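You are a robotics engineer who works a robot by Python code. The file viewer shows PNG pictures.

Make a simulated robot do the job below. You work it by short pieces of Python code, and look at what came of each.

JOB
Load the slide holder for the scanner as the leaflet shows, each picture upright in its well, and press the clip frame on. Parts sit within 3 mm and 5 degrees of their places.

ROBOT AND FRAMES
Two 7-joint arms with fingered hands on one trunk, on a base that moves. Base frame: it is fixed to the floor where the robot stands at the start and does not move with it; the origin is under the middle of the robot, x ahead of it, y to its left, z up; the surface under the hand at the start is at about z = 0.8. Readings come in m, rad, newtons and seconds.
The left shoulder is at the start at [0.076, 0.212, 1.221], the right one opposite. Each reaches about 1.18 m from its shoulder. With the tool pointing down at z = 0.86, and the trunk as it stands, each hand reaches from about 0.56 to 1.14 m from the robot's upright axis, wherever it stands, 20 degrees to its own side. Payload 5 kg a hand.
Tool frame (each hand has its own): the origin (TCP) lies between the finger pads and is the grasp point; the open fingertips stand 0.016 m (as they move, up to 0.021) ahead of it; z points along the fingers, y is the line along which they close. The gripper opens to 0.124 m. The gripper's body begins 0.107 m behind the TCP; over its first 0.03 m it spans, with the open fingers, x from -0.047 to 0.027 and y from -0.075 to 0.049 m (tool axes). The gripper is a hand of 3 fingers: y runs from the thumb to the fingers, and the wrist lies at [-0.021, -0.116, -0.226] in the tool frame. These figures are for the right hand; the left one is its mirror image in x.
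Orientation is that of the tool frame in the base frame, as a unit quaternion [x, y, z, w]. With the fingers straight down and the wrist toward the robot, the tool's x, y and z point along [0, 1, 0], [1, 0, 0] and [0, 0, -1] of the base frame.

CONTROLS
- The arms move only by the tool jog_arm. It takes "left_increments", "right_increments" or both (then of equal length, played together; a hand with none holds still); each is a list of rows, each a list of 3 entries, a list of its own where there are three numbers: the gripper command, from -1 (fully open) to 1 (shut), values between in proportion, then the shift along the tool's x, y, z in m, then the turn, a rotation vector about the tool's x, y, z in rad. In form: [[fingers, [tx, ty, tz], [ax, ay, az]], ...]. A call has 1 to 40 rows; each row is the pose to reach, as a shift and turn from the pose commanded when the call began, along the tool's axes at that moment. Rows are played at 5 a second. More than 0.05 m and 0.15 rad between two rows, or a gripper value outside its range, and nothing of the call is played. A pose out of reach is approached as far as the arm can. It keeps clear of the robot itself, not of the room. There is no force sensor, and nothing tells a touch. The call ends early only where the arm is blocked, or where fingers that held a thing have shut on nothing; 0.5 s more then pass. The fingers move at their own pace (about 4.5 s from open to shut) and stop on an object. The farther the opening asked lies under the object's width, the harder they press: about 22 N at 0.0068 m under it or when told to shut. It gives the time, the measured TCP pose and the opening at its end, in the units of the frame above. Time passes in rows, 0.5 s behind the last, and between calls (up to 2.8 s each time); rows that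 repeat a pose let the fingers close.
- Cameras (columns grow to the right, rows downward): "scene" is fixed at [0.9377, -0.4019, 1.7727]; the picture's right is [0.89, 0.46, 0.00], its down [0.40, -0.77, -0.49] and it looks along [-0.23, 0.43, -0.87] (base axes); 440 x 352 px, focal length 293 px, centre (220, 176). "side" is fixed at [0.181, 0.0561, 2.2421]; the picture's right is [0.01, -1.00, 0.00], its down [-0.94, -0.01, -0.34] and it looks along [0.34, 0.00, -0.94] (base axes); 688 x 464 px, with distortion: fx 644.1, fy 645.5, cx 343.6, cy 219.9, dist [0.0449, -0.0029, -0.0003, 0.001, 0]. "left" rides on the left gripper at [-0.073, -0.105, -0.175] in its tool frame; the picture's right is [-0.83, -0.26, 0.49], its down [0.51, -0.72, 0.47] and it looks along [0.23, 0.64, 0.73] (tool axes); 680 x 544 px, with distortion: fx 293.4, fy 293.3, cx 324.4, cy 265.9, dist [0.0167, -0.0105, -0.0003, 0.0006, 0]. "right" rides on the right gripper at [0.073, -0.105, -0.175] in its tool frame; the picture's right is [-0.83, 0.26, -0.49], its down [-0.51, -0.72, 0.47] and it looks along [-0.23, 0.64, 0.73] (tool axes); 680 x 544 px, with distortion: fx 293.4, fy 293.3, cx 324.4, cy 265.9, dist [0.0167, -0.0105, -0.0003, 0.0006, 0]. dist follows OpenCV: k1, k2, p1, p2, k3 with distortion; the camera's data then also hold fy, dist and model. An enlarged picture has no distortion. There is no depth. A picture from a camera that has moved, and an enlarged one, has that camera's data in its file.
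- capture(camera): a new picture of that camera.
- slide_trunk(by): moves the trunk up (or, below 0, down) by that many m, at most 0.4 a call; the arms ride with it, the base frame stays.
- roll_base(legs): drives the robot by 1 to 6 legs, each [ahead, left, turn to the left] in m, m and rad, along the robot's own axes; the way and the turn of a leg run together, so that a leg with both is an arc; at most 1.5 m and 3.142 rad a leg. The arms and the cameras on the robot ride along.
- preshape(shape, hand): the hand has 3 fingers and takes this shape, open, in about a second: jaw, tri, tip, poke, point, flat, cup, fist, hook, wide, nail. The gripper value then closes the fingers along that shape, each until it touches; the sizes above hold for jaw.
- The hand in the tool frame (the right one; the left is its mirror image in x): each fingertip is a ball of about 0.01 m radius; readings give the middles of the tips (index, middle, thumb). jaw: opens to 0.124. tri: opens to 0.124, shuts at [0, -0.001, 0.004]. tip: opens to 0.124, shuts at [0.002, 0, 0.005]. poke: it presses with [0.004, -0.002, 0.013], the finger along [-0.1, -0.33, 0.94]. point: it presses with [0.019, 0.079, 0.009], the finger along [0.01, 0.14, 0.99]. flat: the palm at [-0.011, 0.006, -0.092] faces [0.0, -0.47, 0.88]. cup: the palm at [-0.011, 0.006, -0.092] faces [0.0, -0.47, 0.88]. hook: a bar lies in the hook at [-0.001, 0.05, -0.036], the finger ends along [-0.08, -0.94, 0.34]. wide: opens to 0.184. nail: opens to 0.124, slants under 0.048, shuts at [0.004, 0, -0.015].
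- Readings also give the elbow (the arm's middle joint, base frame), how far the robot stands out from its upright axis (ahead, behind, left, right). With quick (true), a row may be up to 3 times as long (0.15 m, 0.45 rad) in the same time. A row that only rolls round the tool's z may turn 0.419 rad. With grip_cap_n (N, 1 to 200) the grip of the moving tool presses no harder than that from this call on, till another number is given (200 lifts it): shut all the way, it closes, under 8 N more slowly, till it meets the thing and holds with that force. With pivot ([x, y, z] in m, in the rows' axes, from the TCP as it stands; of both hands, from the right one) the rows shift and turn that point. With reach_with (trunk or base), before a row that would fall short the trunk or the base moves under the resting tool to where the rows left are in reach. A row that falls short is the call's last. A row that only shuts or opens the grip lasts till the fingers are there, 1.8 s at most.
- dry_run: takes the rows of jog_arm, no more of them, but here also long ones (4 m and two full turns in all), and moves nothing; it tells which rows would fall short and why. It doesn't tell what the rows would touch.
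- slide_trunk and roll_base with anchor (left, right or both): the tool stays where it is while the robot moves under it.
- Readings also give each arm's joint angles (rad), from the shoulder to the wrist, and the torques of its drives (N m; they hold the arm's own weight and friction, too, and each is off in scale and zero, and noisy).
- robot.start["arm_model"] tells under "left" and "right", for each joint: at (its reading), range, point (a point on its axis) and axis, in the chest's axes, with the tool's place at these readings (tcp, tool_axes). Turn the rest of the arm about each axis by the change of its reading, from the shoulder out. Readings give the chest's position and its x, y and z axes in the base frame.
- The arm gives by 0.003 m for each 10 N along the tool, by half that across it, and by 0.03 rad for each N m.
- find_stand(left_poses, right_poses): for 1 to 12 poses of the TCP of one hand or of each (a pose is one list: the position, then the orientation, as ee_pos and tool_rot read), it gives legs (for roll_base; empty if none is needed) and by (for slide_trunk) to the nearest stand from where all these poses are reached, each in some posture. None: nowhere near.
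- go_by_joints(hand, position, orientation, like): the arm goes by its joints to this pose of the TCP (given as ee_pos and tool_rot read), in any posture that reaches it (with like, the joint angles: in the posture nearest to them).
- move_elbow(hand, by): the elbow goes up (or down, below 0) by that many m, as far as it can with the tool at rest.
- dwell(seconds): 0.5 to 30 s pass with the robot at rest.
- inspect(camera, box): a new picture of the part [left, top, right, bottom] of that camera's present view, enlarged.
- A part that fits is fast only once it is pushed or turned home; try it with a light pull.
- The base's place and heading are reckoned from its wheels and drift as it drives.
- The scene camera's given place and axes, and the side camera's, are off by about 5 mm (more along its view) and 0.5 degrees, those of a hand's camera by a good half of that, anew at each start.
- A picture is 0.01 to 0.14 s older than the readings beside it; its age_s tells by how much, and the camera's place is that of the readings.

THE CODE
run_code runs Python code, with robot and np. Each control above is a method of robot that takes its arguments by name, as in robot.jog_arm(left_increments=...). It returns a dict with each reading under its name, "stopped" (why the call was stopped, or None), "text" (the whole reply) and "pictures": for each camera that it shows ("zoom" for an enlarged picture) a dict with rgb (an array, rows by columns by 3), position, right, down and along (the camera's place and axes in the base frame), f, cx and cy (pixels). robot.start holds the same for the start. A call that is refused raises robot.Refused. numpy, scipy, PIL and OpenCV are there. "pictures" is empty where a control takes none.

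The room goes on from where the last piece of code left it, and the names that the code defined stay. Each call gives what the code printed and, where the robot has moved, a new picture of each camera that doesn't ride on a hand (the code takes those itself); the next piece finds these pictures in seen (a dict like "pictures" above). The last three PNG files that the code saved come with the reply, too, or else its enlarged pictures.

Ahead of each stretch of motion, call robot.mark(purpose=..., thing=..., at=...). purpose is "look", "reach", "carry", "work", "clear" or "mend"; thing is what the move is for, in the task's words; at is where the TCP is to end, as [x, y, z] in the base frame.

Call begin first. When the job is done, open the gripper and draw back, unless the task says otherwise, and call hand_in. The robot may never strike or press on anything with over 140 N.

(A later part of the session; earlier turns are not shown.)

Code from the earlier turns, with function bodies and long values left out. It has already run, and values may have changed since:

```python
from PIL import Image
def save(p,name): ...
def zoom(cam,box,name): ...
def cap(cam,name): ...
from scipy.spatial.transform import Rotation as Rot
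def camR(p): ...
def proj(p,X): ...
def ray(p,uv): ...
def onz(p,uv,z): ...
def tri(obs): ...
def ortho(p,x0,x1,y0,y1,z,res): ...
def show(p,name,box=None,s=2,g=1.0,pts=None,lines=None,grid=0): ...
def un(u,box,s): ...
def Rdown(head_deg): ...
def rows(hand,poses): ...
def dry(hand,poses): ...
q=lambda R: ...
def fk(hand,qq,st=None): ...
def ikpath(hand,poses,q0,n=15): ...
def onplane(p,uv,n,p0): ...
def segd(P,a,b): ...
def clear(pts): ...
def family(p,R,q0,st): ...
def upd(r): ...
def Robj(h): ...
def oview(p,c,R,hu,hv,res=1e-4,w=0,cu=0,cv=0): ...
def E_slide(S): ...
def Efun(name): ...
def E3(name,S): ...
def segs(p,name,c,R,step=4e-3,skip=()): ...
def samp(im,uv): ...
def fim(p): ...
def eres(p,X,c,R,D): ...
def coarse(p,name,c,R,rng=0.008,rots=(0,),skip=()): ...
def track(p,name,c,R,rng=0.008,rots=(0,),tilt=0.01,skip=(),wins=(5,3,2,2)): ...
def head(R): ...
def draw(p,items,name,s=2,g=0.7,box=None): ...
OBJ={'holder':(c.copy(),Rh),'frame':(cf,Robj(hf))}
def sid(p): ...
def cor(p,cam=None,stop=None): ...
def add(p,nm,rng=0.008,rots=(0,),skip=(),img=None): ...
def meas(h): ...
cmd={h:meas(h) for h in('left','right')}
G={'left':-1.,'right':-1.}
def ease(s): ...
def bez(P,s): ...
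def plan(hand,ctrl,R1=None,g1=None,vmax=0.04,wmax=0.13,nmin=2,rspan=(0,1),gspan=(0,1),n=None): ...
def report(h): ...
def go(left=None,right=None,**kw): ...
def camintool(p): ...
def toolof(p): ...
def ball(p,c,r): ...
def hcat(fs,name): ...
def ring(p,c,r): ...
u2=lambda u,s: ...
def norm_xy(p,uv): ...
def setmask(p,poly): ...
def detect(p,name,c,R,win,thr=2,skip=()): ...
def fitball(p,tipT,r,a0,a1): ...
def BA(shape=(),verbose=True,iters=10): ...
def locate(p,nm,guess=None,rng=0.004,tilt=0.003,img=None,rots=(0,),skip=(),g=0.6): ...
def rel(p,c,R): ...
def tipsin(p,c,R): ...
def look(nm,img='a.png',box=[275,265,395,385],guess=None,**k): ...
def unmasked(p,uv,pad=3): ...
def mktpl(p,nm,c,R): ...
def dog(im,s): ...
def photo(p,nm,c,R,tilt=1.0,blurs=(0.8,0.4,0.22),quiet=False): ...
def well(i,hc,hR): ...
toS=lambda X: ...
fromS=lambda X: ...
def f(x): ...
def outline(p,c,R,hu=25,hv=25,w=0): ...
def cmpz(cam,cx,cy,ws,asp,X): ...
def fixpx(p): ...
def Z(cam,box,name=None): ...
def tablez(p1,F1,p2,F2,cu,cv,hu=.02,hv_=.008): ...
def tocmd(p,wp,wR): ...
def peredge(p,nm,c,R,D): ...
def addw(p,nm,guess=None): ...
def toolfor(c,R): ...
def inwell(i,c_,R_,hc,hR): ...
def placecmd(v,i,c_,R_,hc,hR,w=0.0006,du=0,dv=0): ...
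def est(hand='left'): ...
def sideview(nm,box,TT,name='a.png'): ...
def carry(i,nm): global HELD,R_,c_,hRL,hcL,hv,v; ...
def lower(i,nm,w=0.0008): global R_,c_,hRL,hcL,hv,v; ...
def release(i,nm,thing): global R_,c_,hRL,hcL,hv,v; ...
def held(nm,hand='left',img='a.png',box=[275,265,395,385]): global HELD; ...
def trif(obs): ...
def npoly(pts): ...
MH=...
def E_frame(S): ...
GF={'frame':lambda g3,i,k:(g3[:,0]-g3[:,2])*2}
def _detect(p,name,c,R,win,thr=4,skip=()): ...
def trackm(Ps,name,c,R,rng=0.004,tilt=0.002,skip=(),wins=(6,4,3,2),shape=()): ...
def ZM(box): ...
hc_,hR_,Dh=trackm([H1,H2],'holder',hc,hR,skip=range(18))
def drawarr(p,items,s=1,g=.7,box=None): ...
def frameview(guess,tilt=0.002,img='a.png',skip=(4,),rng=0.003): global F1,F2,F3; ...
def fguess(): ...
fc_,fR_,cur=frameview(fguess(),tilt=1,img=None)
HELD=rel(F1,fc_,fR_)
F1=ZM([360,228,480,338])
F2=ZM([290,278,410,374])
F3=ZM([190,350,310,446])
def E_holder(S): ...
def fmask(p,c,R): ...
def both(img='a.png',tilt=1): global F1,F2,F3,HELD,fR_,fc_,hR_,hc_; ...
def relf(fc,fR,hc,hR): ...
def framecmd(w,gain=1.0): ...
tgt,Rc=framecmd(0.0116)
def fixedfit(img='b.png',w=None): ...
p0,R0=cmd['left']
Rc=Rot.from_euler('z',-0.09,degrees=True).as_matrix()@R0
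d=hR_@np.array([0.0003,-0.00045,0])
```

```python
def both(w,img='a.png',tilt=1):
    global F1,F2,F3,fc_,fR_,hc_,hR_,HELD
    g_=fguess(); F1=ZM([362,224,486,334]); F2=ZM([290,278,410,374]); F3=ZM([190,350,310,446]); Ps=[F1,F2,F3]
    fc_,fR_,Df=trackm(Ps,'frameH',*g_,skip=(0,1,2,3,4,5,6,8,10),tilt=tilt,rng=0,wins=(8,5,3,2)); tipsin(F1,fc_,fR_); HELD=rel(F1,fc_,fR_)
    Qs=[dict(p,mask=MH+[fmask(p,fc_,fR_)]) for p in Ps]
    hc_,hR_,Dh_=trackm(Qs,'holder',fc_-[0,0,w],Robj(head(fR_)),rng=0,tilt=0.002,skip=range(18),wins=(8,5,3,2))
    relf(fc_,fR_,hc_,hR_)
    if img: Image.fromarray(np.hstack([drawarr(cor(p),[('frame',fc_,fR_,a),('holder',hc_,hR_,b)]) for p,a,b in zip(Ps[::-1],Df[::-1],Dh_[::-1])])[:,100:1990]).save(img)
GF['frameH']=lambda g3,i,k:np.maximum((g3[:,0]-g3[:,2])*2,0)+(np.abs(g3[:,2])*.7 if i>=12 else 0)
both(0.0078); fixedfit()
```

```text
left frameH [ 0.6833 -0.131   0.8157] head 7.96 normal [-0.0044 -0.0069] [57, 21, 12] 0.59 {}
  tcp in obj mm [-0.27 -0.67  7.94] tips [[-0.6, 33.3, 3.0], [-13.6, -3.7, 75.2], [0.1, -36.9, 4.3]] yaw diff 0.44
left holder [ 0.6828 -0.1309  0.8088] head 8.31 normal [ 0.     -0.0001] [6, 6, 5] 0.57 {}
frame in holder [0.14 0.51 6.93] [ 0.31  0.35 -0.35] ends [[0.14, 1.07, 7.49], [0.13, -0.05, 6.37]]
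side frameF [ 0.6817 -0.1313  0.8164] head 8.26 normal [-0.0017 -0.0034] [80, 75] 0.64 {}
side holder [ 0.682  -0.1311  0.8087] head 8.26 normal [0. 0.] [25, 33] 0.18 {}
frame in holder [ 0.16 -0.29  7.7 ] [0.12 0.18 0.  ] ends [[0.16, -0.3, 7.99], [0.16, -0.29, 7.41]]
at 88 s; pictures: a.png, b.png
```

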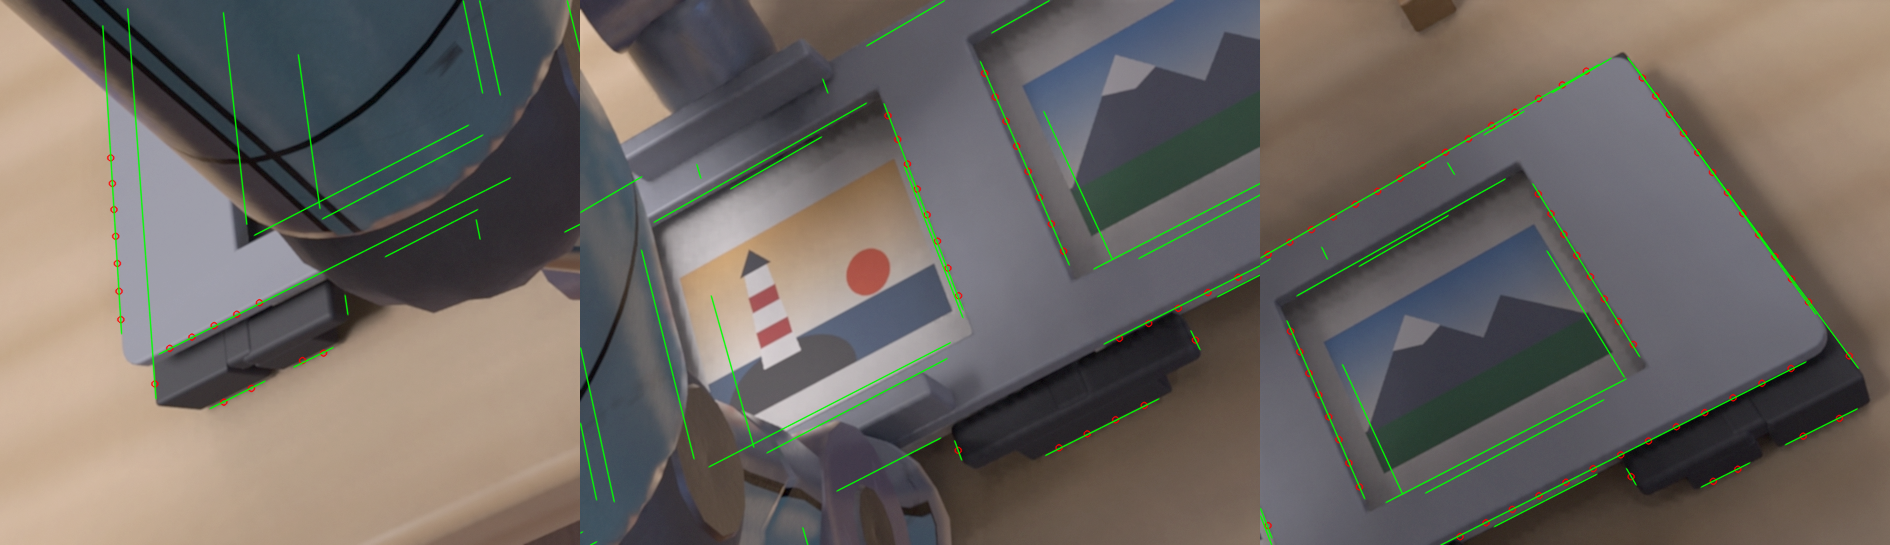

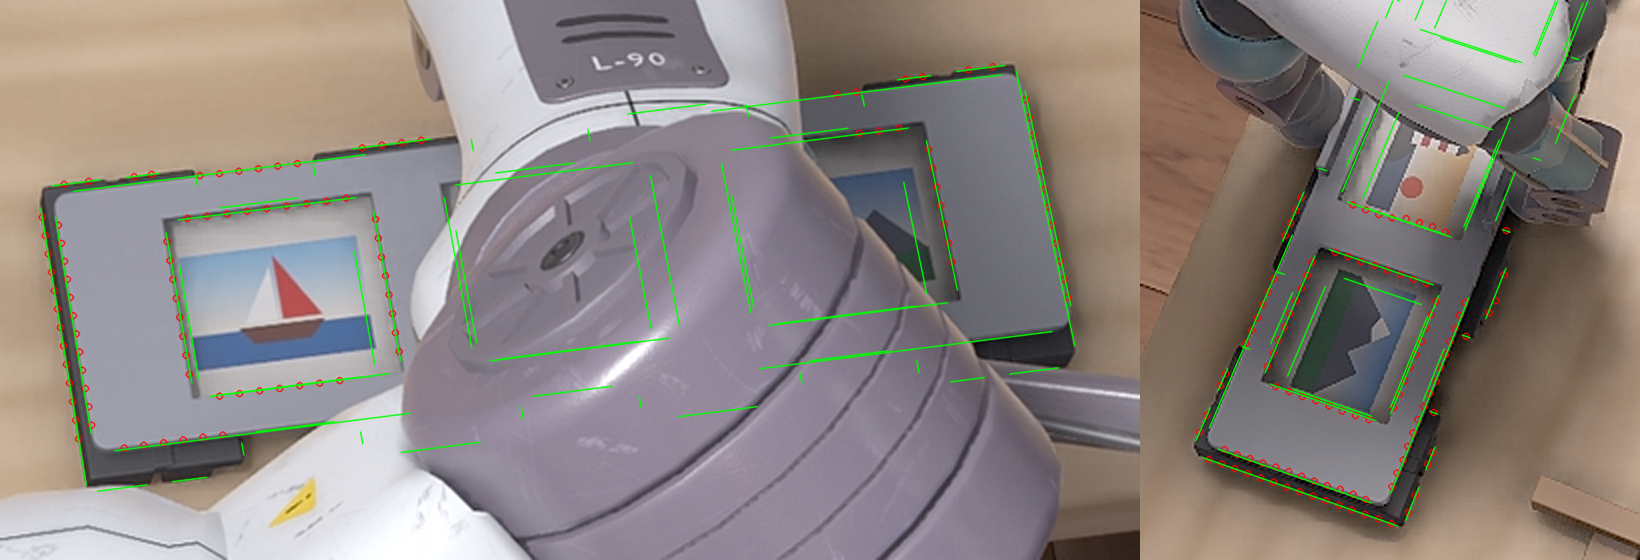

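```python
GF['frameH']=lambda g3,i,k:(np.maximum((g3[:,0]-g3[:,2])*2,0) if i<12 or i in(12,15) else np.maximum((g3[:,0]-g3[:,2])*2,-g3[:,2]*.8) if i>15 else 0*g3[:,0])
p0,R0=cmd['left']
r=go(left=[(0.24,p0+[0,0,-h],R0) for h in(.001,.002,.003)])
both(0.0046); fixedfit()
```

```text
left t 89.1 pos [ 0.6827 -0.1312  0.8212] err mm [ 0.  -0.3  0.2] rot err mrad [5.9 0.9 0.3] w 0.0504 tips [[0.0001, 0.0341, 0.0042], [0.0131, -0.0044, -0.0672], [-0.0001, -0.0361, 0.0044]] elbow [0.3419, 0.202, 0.8576] q [1.077, 0.398, -0.78, 2.026, 0.188, -1.77, 0.97] tq [32.24, -0.45, 10.3, 9.57, -1.02, 0.44, 0.36] chest [0.0586, -0.1712, 1.2304]
left frameH [ 0.6811 -0.131   0.8128] head 8.45 normal [0.0003 0.0061] [41, 16, 8] 0.74 {}
  tcp in obj mm [-0.32  0.23  7.04] tips [[-0.5, 34.3, 2.3], [-12.9, -3.1, 74.4], [-0.2, -35.9, 3.2]] yaw diff 0.12
left holder [ 0.6815 -0.1307  0.8072] head 8.49 normal [-0.0001  0.0004] [6, 6, 4] 0.39 {}
frame in holder [ 0.2  -0.46  5.66] [-0.07 -0.32 -0.04] ends [[0.21, -0.4, 5.14], [0.2, -0.53, 6.17]]
side frameF [ 0.6819 -0.1312  0.8145] head 8.25 normal [-0.0016 -0.0014] [82, 72] 0.54 {}
side holder [ 0.6821 -0.1311  0.8087] head 8.28 normal [0. 0.] [25, 33] 0.19 {}
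frame in holder [ 0.03 -0.15  5.82] [ 0.1   0.07 -0.02] ends [[0.03, -0.12, 5.92], [0.03, -0.19, 5.71]]
at 89 s; pictures: scene, side, a.png, b.png
```

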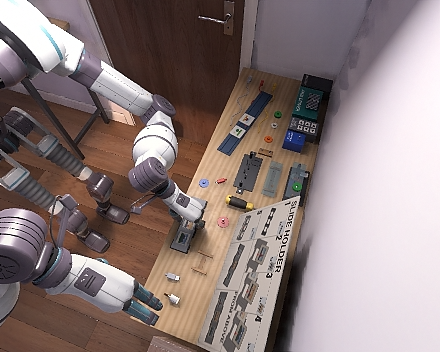

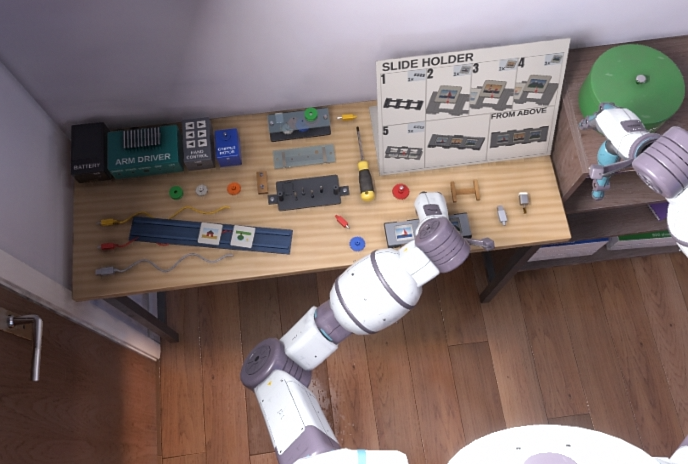

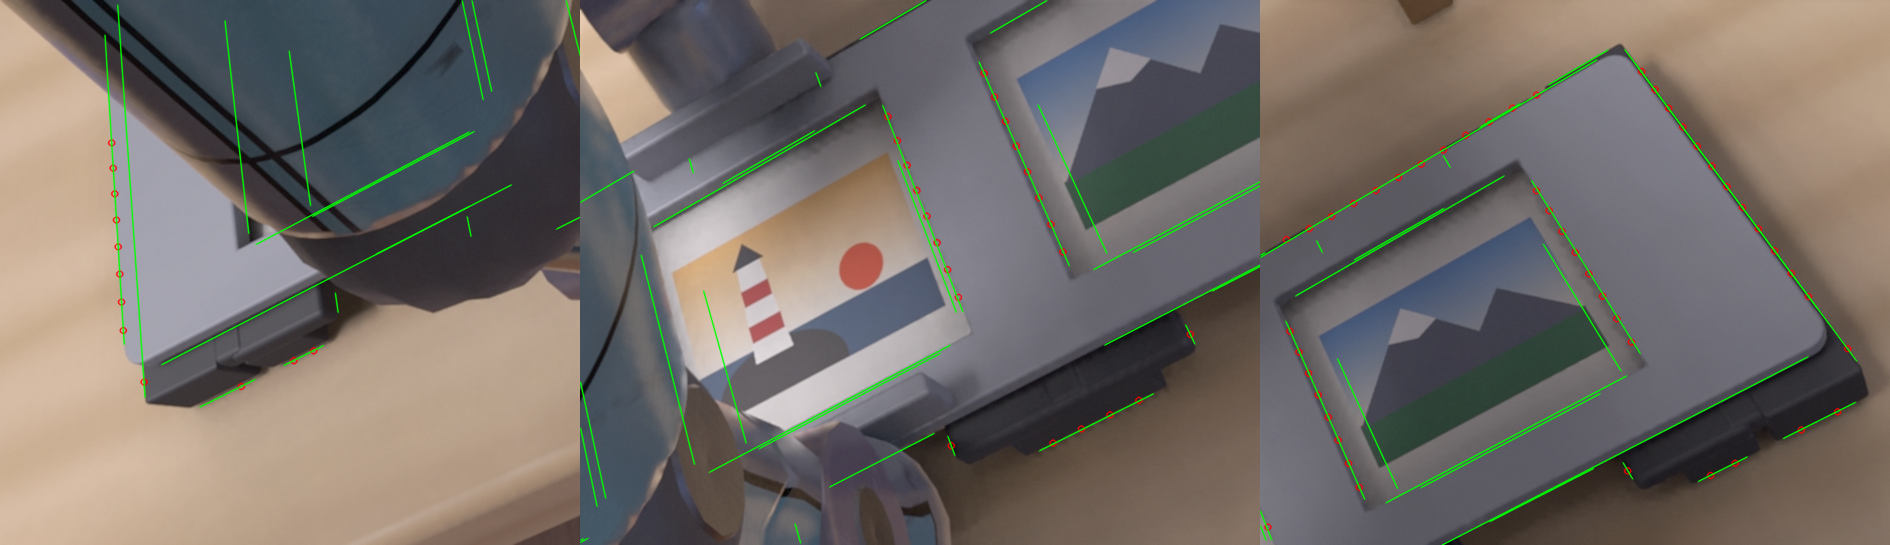

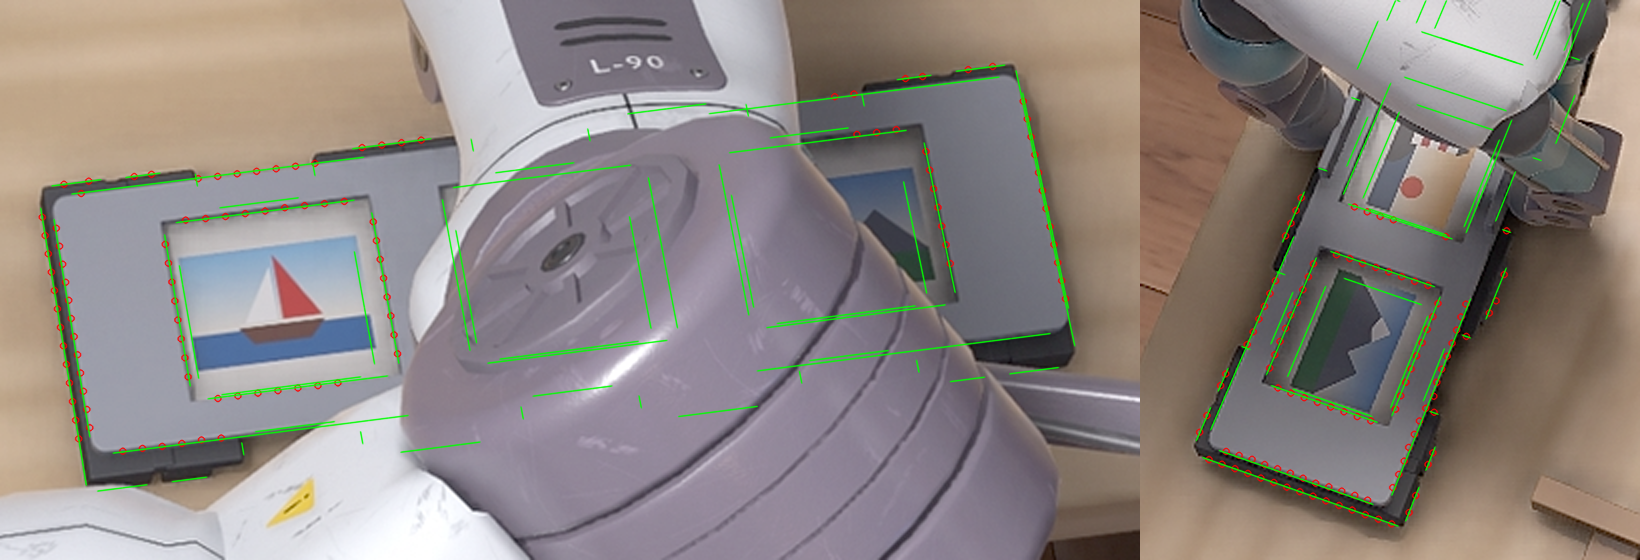

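```python
p0,R0=cmd['left']; H=OBJ['holder2']; hc,hR=H
peg=[hc+hR@np.array([u,0,0]) for u in(-.092,.092)]
Rp=Rdown(head(hR)); off=Rp@np.array([-0.004,-0.002,0.013])
tgt=peg[0]+hR@np.array([0.002,0,0.0058])-off+[0,0,0.024]
robot.mark(purpose='clear',thing='clip frame',at=list(map(float,p0+[0,0,0.025])))
r=go(left=[(0.0,p0,R0),(0.0,p0+[0,0,0.005],R0),(0.0,p0+[0,0,0.016],R0)])
robot.mark(purpose='reach',thing='clip frame, over its left peg',at=list(map(float,tgt-[0,0,0.024])))
p0=cmd['left'][0]; r=go(left=plan('left',[p0+[0,0.005,0.016],tgt+[0,-0.01,0.002],tgt],Rp,n=6))
r=upd(robot.preshape(shape='poke',hand='left')); G['left']=-1.; report('left')
v=Z('left',[240,220,500,428]); show(v,'a.png',s=2,g=.7)
sc=Z('scene',[150,175,250,255]); show(sc,'b.png',s=3,g=.6)
```

```text
left t 90.9 pos [ 0.6826 -0.1312  0.8384] err mm [-0.1 -0.3  1.4] rot err mrad [3.1 0.7 0.4] w 0.062 tips [[0.0, 0.0392, 0.004], [0.013, -0.004, -0.0573], [0.0008, -0.042, 0.0039]] elbow [0.3513, 0.2011, 0.8611] q [1.093, 0.393, -0.77, 2.04, 0.201, -1.799, 0.963] tq [33.73, -0.68, 10.09, 8.52, -1.07, 0.46, 0.25] chest [0.0585, -0.1714, 1.2305]
left t 92.6 pos [ 0.67   -0.0386  0.8498] err mm [-0.5 -0.7 -1.3] rot err mrad [-4.3  1.1 -4.3] w 0.0623 tips [[0.0, 0.0392, 0.004], [0.013, -0.004, -0.0573], [0.0008, -0.042, 0.0039]] elbow [0.3097, 0.2802, 0.8797] q [1.025, 0.564, -0.646, 2.143, 0.309, -1.742, 0.911] tq [30.3, 4.92, 11.69, 8.97, -1.07, 0.54, 0.33] chest [0.0587, -0.1714, 1.2305]
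left t 94.2 pos [ 0.6698 -0.0387  0.8498] err mm [-0.7 -0.8 -1.3] rot err mrad [-4.3  1.1 -4.3] w 0.0 tips [[-0.0045, 0.008, 0.0069], [0.0137, -0.0038, -0.0496], [-0.0143, -0.0001, -0.0454]] elbow [0.3126, 0.2759, 0.8757] q [1.025, 0.564, -0.648, 2.143, 0.307, -1.742, 0.911] tq [30.08, 5.07, 11.88, 8.54, -1.08, 0.39, 0.15] chest [0.0585, -0.1713, 1.2305]
at 94 s; pictures: scene, side, a.png, b.png
```

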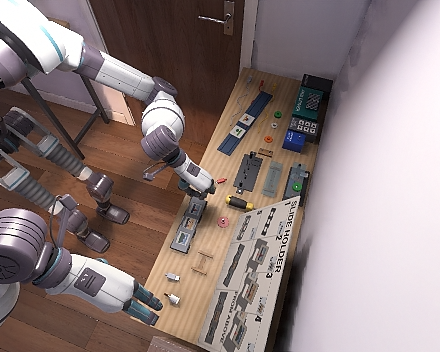

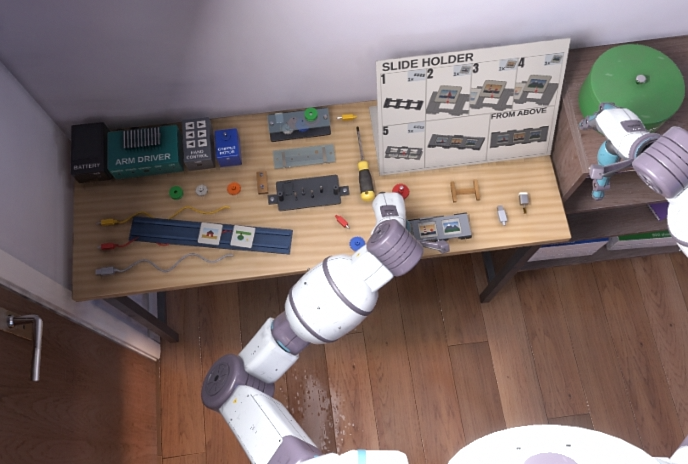

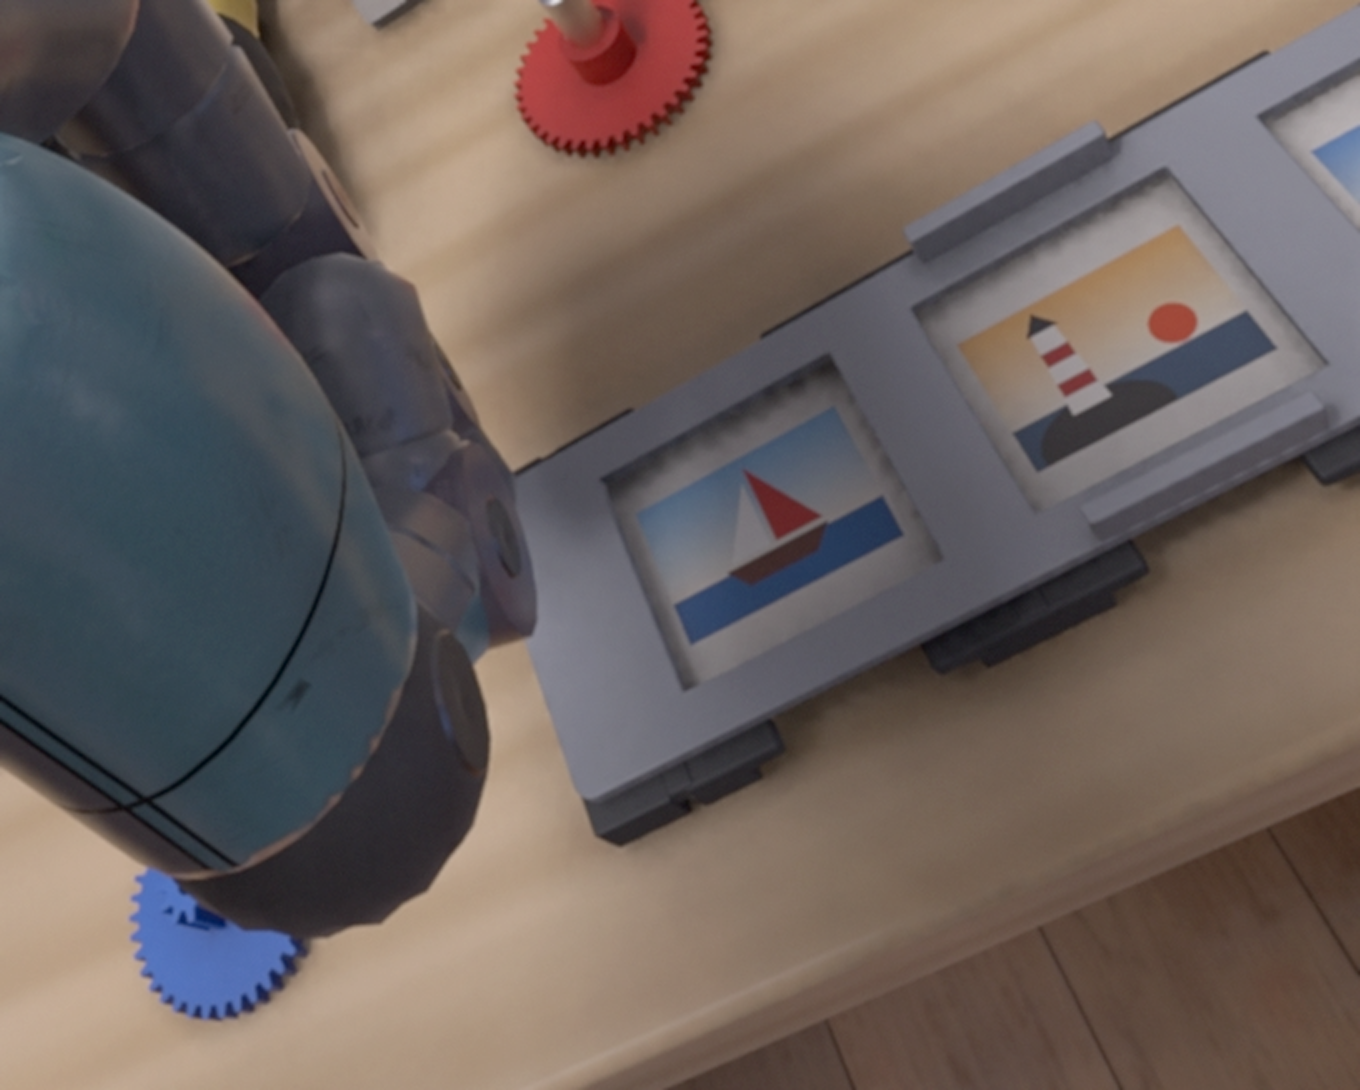

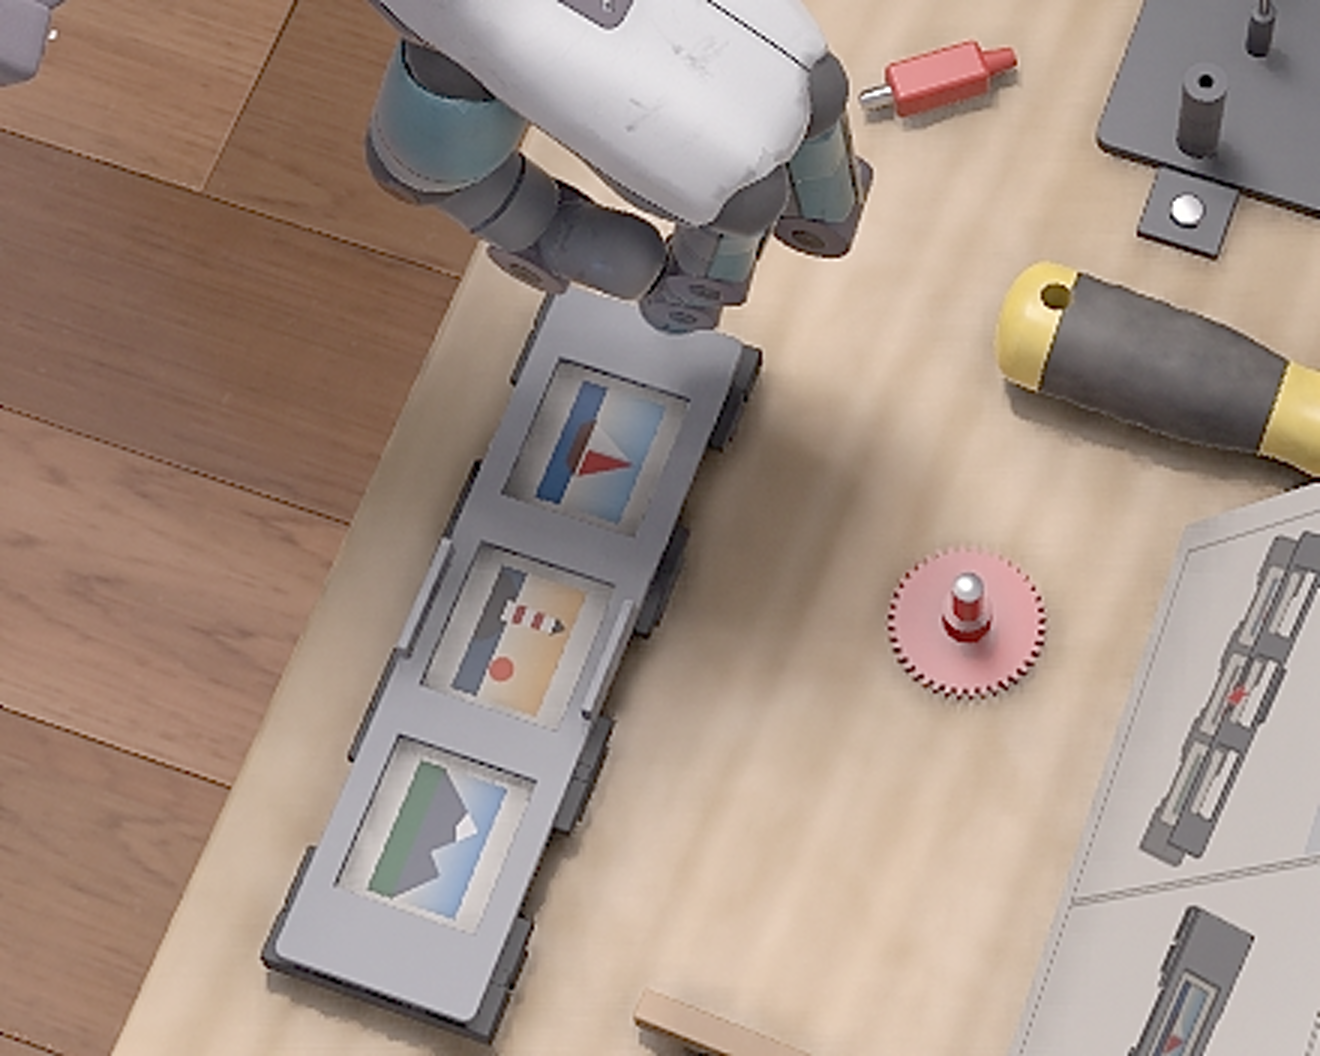

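```python
def E_frameT(S):
    E=[]
    for i in(-1,0,1):
        c=i*S['fp']
        for s in(-1,1): E+=[((c-19,s*S['fv']),(c+19,s*S['fv']),(0,-s),0,0),((c+s*S['fu'],-17),(c+s*S['fu'],17),(-s,0),0,0)]
    for s in(-1,1): E+=[((s*97.9,-23),(s*97.9,23),(s,0),0,None),((-94,s*26.9),(-70,s*26.9),(0,s),0,None),((70,s*26.9),(94,s*26.9),(0,s),0,None),((-42,s*26.9),(-22,s*26.9),(0,s),0,None),((22,s*26.9),(42,s*26.9),(0,s),0,None)]
    return E
def Efun(name): return E_holder if name.startswith('holder') else E_frameT if name=='frameT' else E_frame if name.startswith('frame') else E_slide
GF['frameT']=lambda g3,i,k:(-g3[:,2]*2 if k==1 else g3[:,0]*2+(g3[:,0]-g3[:,2])*2) if i<12 else (-g3[:,2]*2 if i not in(12,17) else np.maximum(-g3[:,2]*2,(g3[:,0]-g3[:,2])*2))
MP=[npoly([(0,234),(70,208),(150,196),(215,171),(257,179),(293,220),(335,280),(347,330),(340,347),(336,372),(312,402),(275,404),(253,399),(190,337),(157,382),(102,443),(0,520)])]
def tiles(cam,us,mask,c,R,half=62):
    p=Z(cam,[300,260,420,356]); full=dict(cor(p),f=293.4,cx=324.4,cy=265.9); Ps=[]
    for u in us:
        a,b=proj(full,c+R@np.array([u,0,-.002]))[0]
        if not(20<a<660 and 20<b<524): continue
        a=np.clip(a,half*1.25,680-half*1.25); b=np.clip(b,half,544-half)
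        q_=Z(cam,[a-half*1.25,b-half,a+half*1.25,b+half]); q_['mask']=mask; Ps.append(q_)
    return Ps
def seat(w0,mask=MP,us=(-.075,0,.075),img='a.png',tilt=.002):
    global hc_,hR_,fc_,fR_,Ps
    Ps=tiles('left',us,mask,hc,hR); sl=np.radians((w0[1]-w0[0])/184*57.3); Rf=hR@Rot.from_rotvec([0,-sl,0]).as_matrix(); wm=np.mean(w0)*1e-3
    ref=max(Ps,key=lambda p:unmasked(p,proj(cor(p),np.array([well(i,hc,hR) for i in range(3)]))).sum())
    cs=[coarse(cor(p),'frameT',hc+[0,0,wm],Rf,0.0024,(0,),(4,))[0] for p in Ps]
    fc_,fR_,Df=trackm(Ps,'frameT',np.median(cs,0),Rf,rng=0,tilt=.05,skip=(4,),wins=(7,4,3,2))
    Qs=[dict(p,mask=mask+[fmask(p,fc_,fR_)]) for p in Ps]
    hc_,hR_,Dh_=trackm(Qs,'holder',fc_-[0,0,wm],Robj(head(fR_)),rng=0,tilt=tilt,skip=range(18),wins=(7,4,3,2)); relf(fc_,fR_,hc_,hR_); tipsin(Ps[0],hc_,hR_)
    if img: Image.fromarray(np.hstack([drawarr(cor(p),[('frameT',fc_,fR_,a),('holder',hc_,hR_,b)],s=.93) for p,a,b in zip(Ps,Df,Dh_)])).save(img)
seat((5.8,5.8))
tp,tR=toolof(Ps[0]); tip=np.array([-0.0045,0.008,0.0069])
want=hc_+hR_@np.array([-0.0905,0,0.0058+0.009+0.004])-tR@tip
tgt,_=tocmd(Ps[0],want,tR); print(tgt)
assert np.linalg.norm((tgt-cmd['left'][0])[:2])<0.015
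r=go(left=plan('left',[tgt+[0,0,0.008],tgt],n=4))
seat((5.8,5.8))
sc0=Z('scene',[150,185,230,258]); show(sc0,'b.png',s=3,g=.6)
```

```text
left frameT [ 0.6827 -0.1311  0.8136] head 8.31 normal [ 0.0008 -0.0033] [50, 62, 60] 0.36 {}
left holder [ 0.683  -0.131   0.8085] head 8.25 normal [-0.     -0.0005] [15, 19, 11] 0.18 {}
frame in holder [ 0.08 -0.25  5.14] [-0.03  0.17  0.06] ends [[0.08, -0.35, 5.41], [0.08, -0.15, 4.87]]
  tcp in obj mm [-94.     0.8   42.48] tips [[-89.5, 8.8, 35.6], [-107.7, -2.9, 92.1], [-79.7, 0.7, 87.9]] yaw diff -0.17
[ 0.6617 -0.0381  0.8344]
left t 95.5 pos [ 0.6619 -0.0393  0.8342] err mm [ 0.2 -1.2 -0.2] rot err mrad [-4.3  1.1 -2.8] w 0.0 tips [[-0.005, 0.0011, 0.0043], [0.0134, -0.005, -0.0558], [-0.0081, -0.0039, -0.0496]] elbow [0.2954, 0.2797, 0.8674] q [0.991, 0.571, -0.654, 2.15, 0.284, -1.719, 0.922] tq [30.11, 6.02, 11.3, 8.35, -0.95, 0.47, 0.24] chest [0.0586, -0.1713, 1.2305]
left frameT [ 0.6806 -0.1327  0.8139] head 8.23 normal [ 0.0019 -0.0003] [38, 54, 61] 0.26 {}
left holder [ 0.6806 -0.1327  0.8089] head 8.07 normal [-0.0019  0.0007] [9, 10, 8] 0.51 {}
frame in holder [-0.04 -0.08  4.95] [-0.21  0.09  0.16] ends [[-0.04, -0.33, 5.09], [-0.04, 0.18, 4.8]]
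  tcp in obj mm [-95.06  -7.46  25.29] tips [[-90.1, -6.4, 21.0], [-108.6, -12.2, 81.1], [-87.0, -11.1, 74.9]] yaw diff -0.01
at 95 s; pictures: scene, side, a.png, b.png
```

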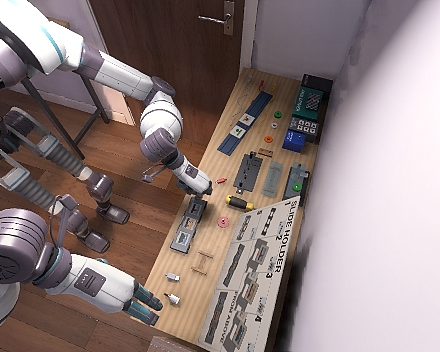

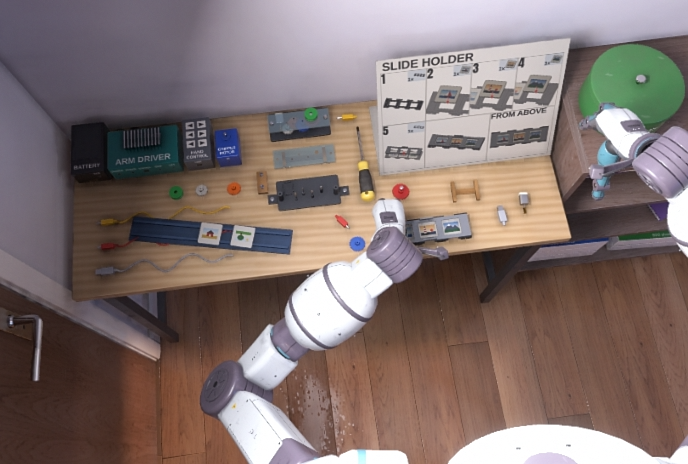

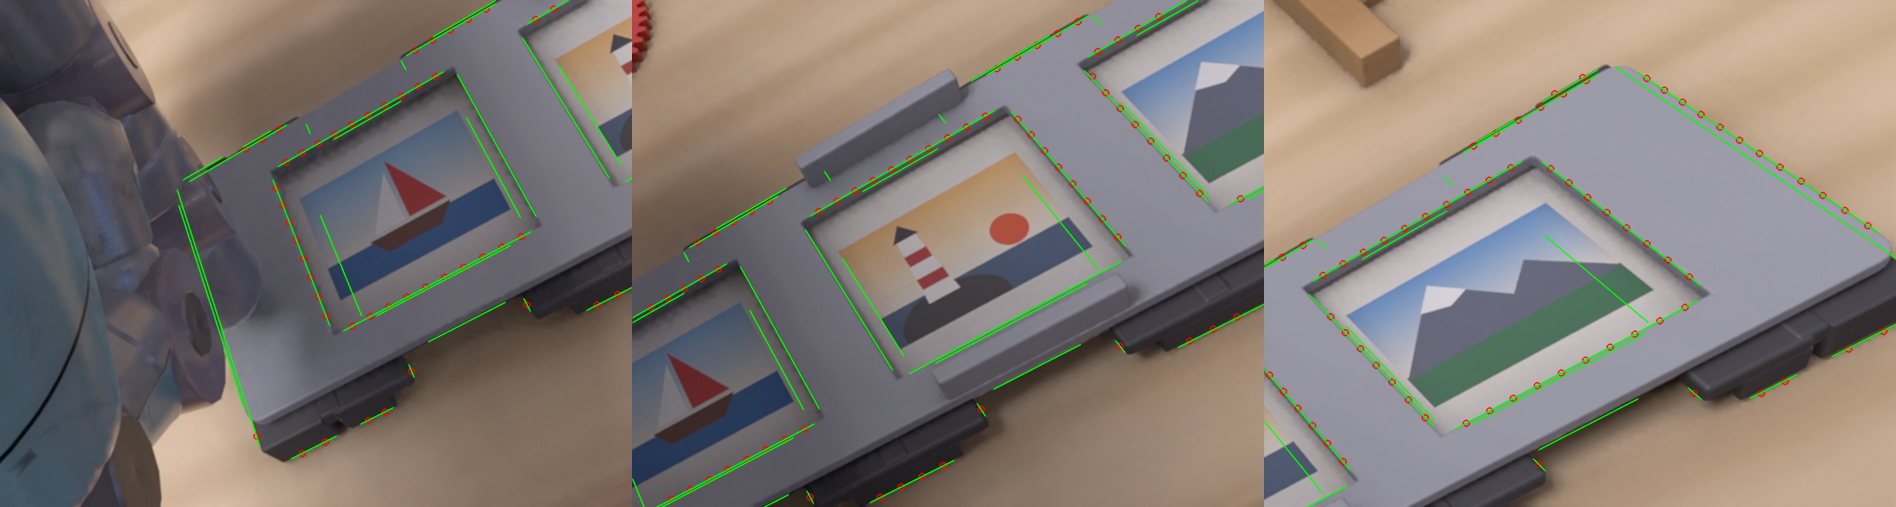

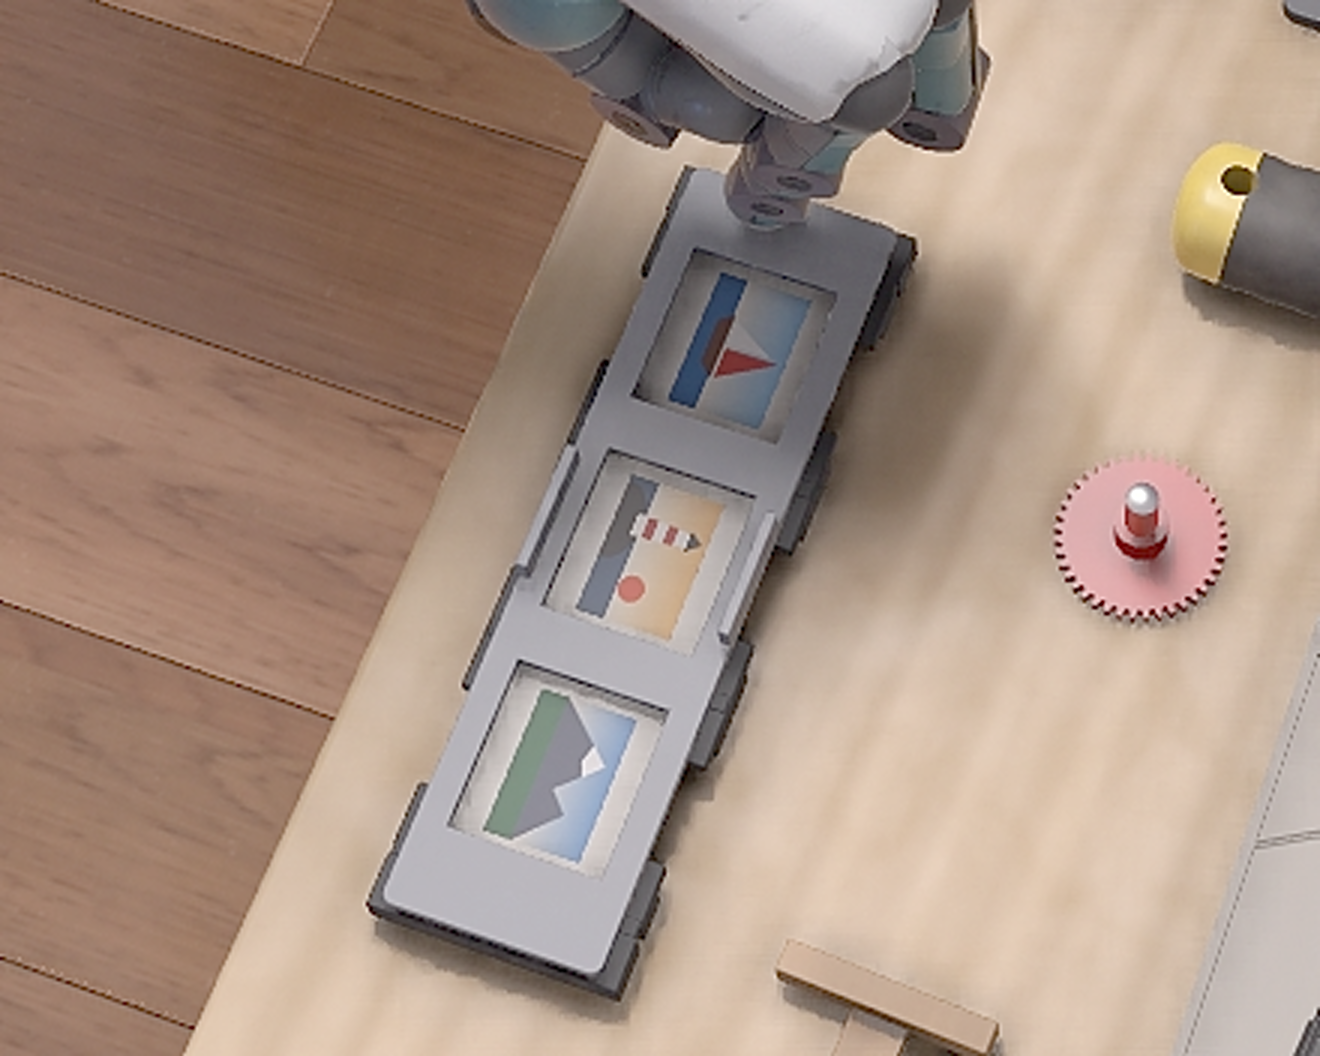

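```python
p0,R0=cmd['left']; p1=p0+hR@np.array([-0.0008,0.0042,0])
robot.mark(purpose='work',thing='clip frame, left peg',at=list(map(float,p1-[0,0,0.0065])))
r=go(left=[(-1,p1+[0,0,-h],R0) for h in(.001,.004,.007,.010,.013)])
seat((3.1,5.0))
sc1=Z('scene',[150,185,230,258]); show(sc1,'b.png',s=3,g=.6)
```

```text
left t 97.0 pos [ 0.6666 -0.0386  0.8286] err mm [ 0.8 -1.9  7.2] rot err mrad [-3.9 -4.5 -4.3] w 0.0 tips [[-0.0048, -0.0001, 0.004], [0.0134, -0.005, -0.0558], [-0.0077, -0.0047, -0.0497]] elbow [0.2936, 0.278, 0.8686] q [0.983, 0.571, -0.654, 2.135, 0.276, -1.691, 0.918] tq [22.05, 6.2, 6.75, 5.52, 0.24, -0.47, 0.12] chest [0.0579, -0.1727, 1.2304]
left frameT [ 0.6816 -0.1324  0.8138] head 8.22 normal [0.0015 0.0123] [41, 56, 58] 0.45 {}
left holder [ 0.6817 -0.1324  0.809 ] head 8.10 normal [0.0001 0.0002] [11, 12, 5] 0.38 {}
frame in holder [ 0.05 -0.1   4.76] [-0.18 -0.67  0.11] ends [[0.06, -0.29, 3.68], [0.05, 0.08, 5.85]]
  tcp in obj mm [-95.5   -2.48  18.3 ] tips [[-90.7, -2.6, 14.3], [-109.3, -7.6, 74.0], [-88.1, -7.3, 68.0]] yaw diff -0.03
at 97 s; pictures: scene, side, a.png, b.png
```

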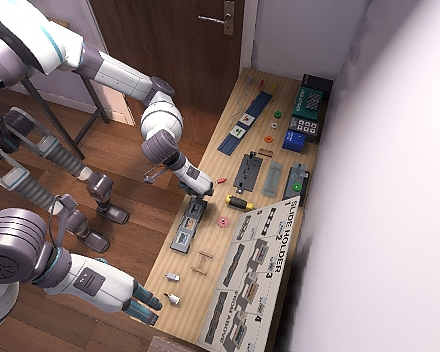

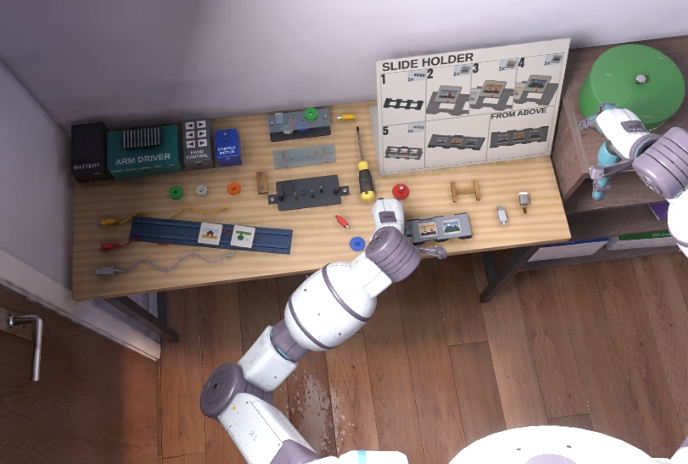

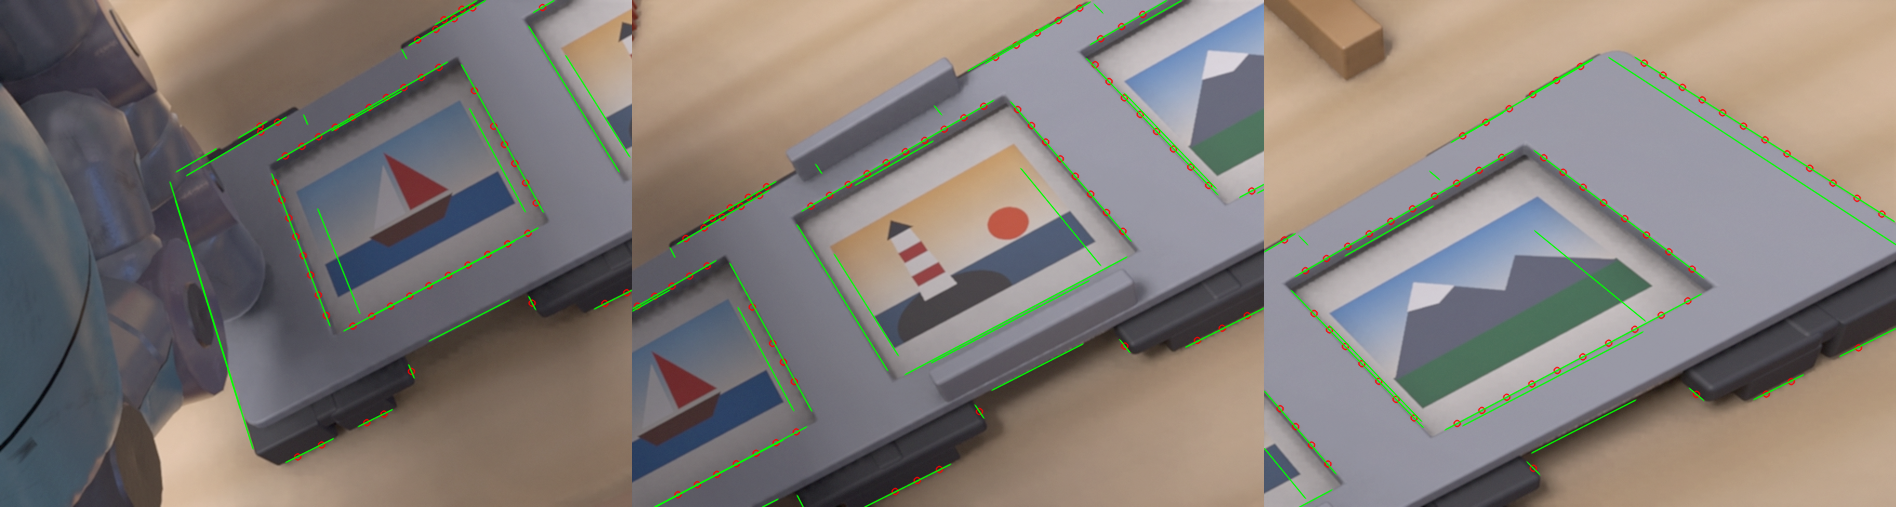

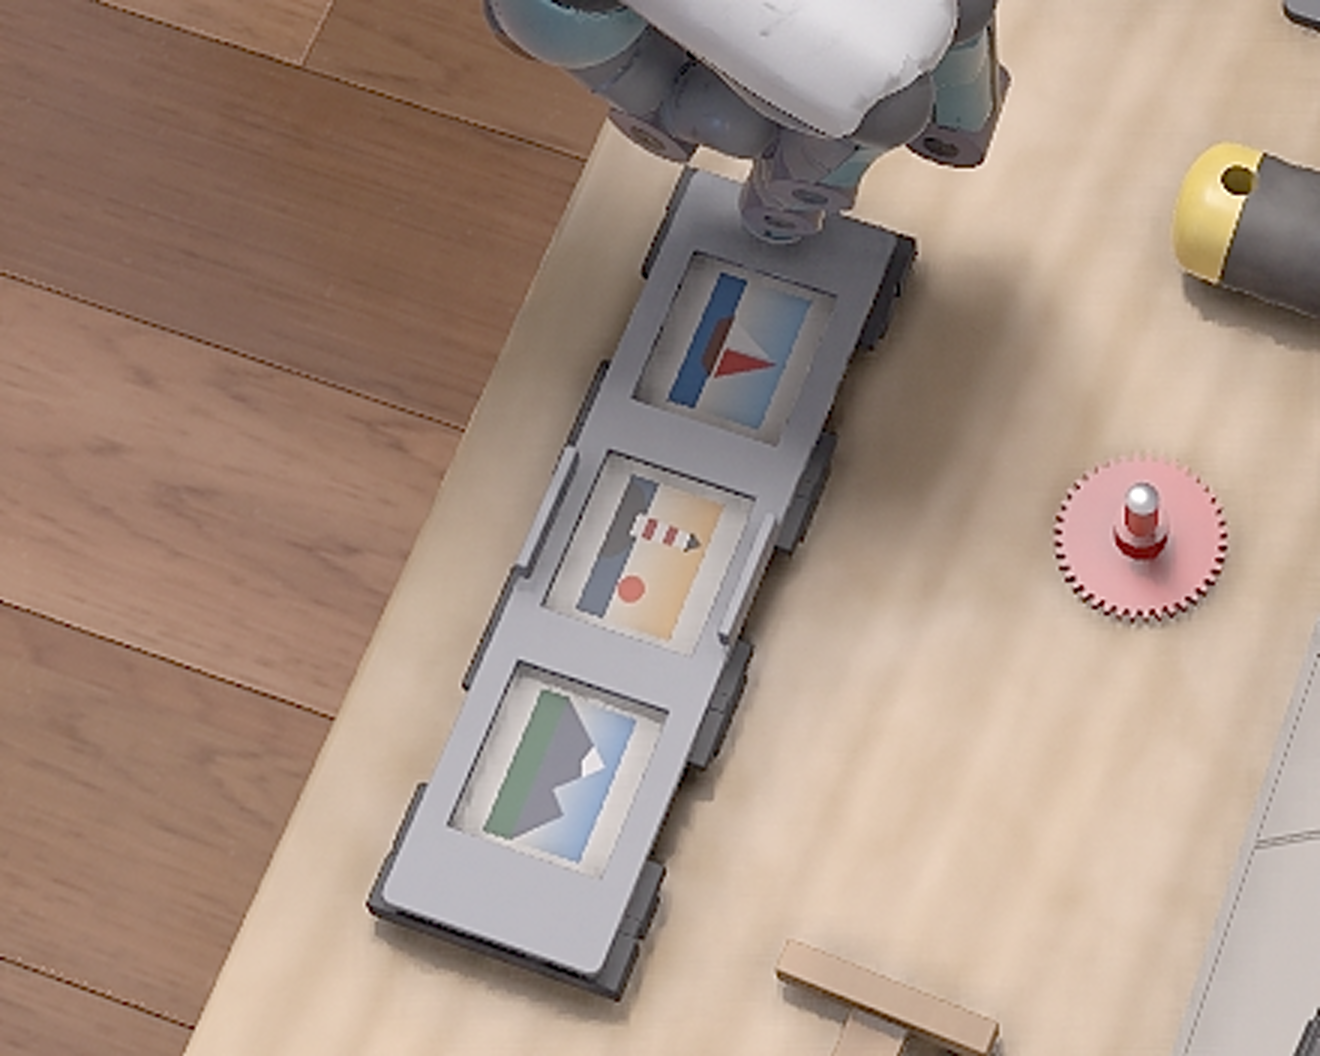

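```python
print(cmd['left'], G, hc, hR, peg)
report('left')
```

```text
(array([ 0.6658, -0.0367,  0.8214]), array([[-0.1439,  0.9896, -0.    ],
       [ 0.9896,  0.1439,  0.    ],
       [-0.    ,  0.    , -1.    ]])) {'left': -1, 'right': np.float64(-1.0)} [ 0.6821 -0.1312  0.8083] [[ 0.1439  0.9896  0.    ]
 [-0.9896  0.1439  0.    ]
 [ 0.      0.      1.    ]] [array([ 0.6688, -0.0402,  0.8083]), array([ 0.6953, -0.2222,  0.8083])]
left t 97.0 pos [ 0.6666 -0.0386  0.8286] err mm [ 0.8 -1.9  7.2] rot err mrad [-3.9 -4.5 -4.3] w 0.0 tips [[-0.0048, -0.0001, 0.004], [0.0134, -0.005, -0.0558], [-0.0077, -0.0047, -0.0497]] elbow [0.2936, 0.278, 0.8686] q [0.983, 0.571, -0.654, 2.135, 0.276, -1.691, 0.918] tq [22.05, 6.2, 6.75, 5.52, 0.24, -0.47, 0.12] chest [0.0579, -0.1727, 1.2304]
at 97 s; pictures: none, as the robot has not moved
```

```python
p0,R0=cmd['left']
tgt=p0-[0,0,0.004]
robot.mark(purpose='work',thing='clip frame (press home over the left peg)',at=list(map(float,tgt)))
r=go(left=plan('left',[tgt],n=3))
seat((3.3,5.8))
sc2=Z('scene',[150,185,230,258],'b.png')
```

```text
left t 97.9 pos [ 0.6668 -0.0385  0.829 ] err mm [ 1.  -1.8 11.6] rot err mrad [ -4.8 -11.7  -1.5] w 0.0 tips [[-0.0048, -0.0001, 0.004], [0.0134, -0.005, -0.0558], [-0.0075, -0.0041, -0.0495]] elbow [0.2934, 0.2812, 0.8689] q [0.981, 0.571, -0.653, 2.135, 0.272, -1.686, 0.92] tq [17.18, 6.57, 2.62, 3.5, 1.17, -0.88, 0.14] chest [0.0569, -0.1702, 1.2299]
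left frameT [ 0.6825 -0.1321  0.8117] head 8.32 normal [0.0016 0.0026] [42, 59, 59] 0.38 {}
left holder [ 0.6824 -0.1322  0.8078] head 8.20 normal [-0.0017  0.0015] [12, 16, 9] 0.57 {}
frame in holder [-0.08  0.1   3.92] [-0.19 -0.04  0.12] ends [[-0.08, -0.09, 3.86], [-0.08, 0.3, 3.98]]
  tcp in obj mm [-95.53  -2.25  18.87] tips [[-90.7, -2.3, 14.9], [-109.3, -7.7, 74.5], [-88.4, -6.7, 68.4]] yaw diff -0.02
at 98 s; pictures: scene, side, a.png, b.png
```

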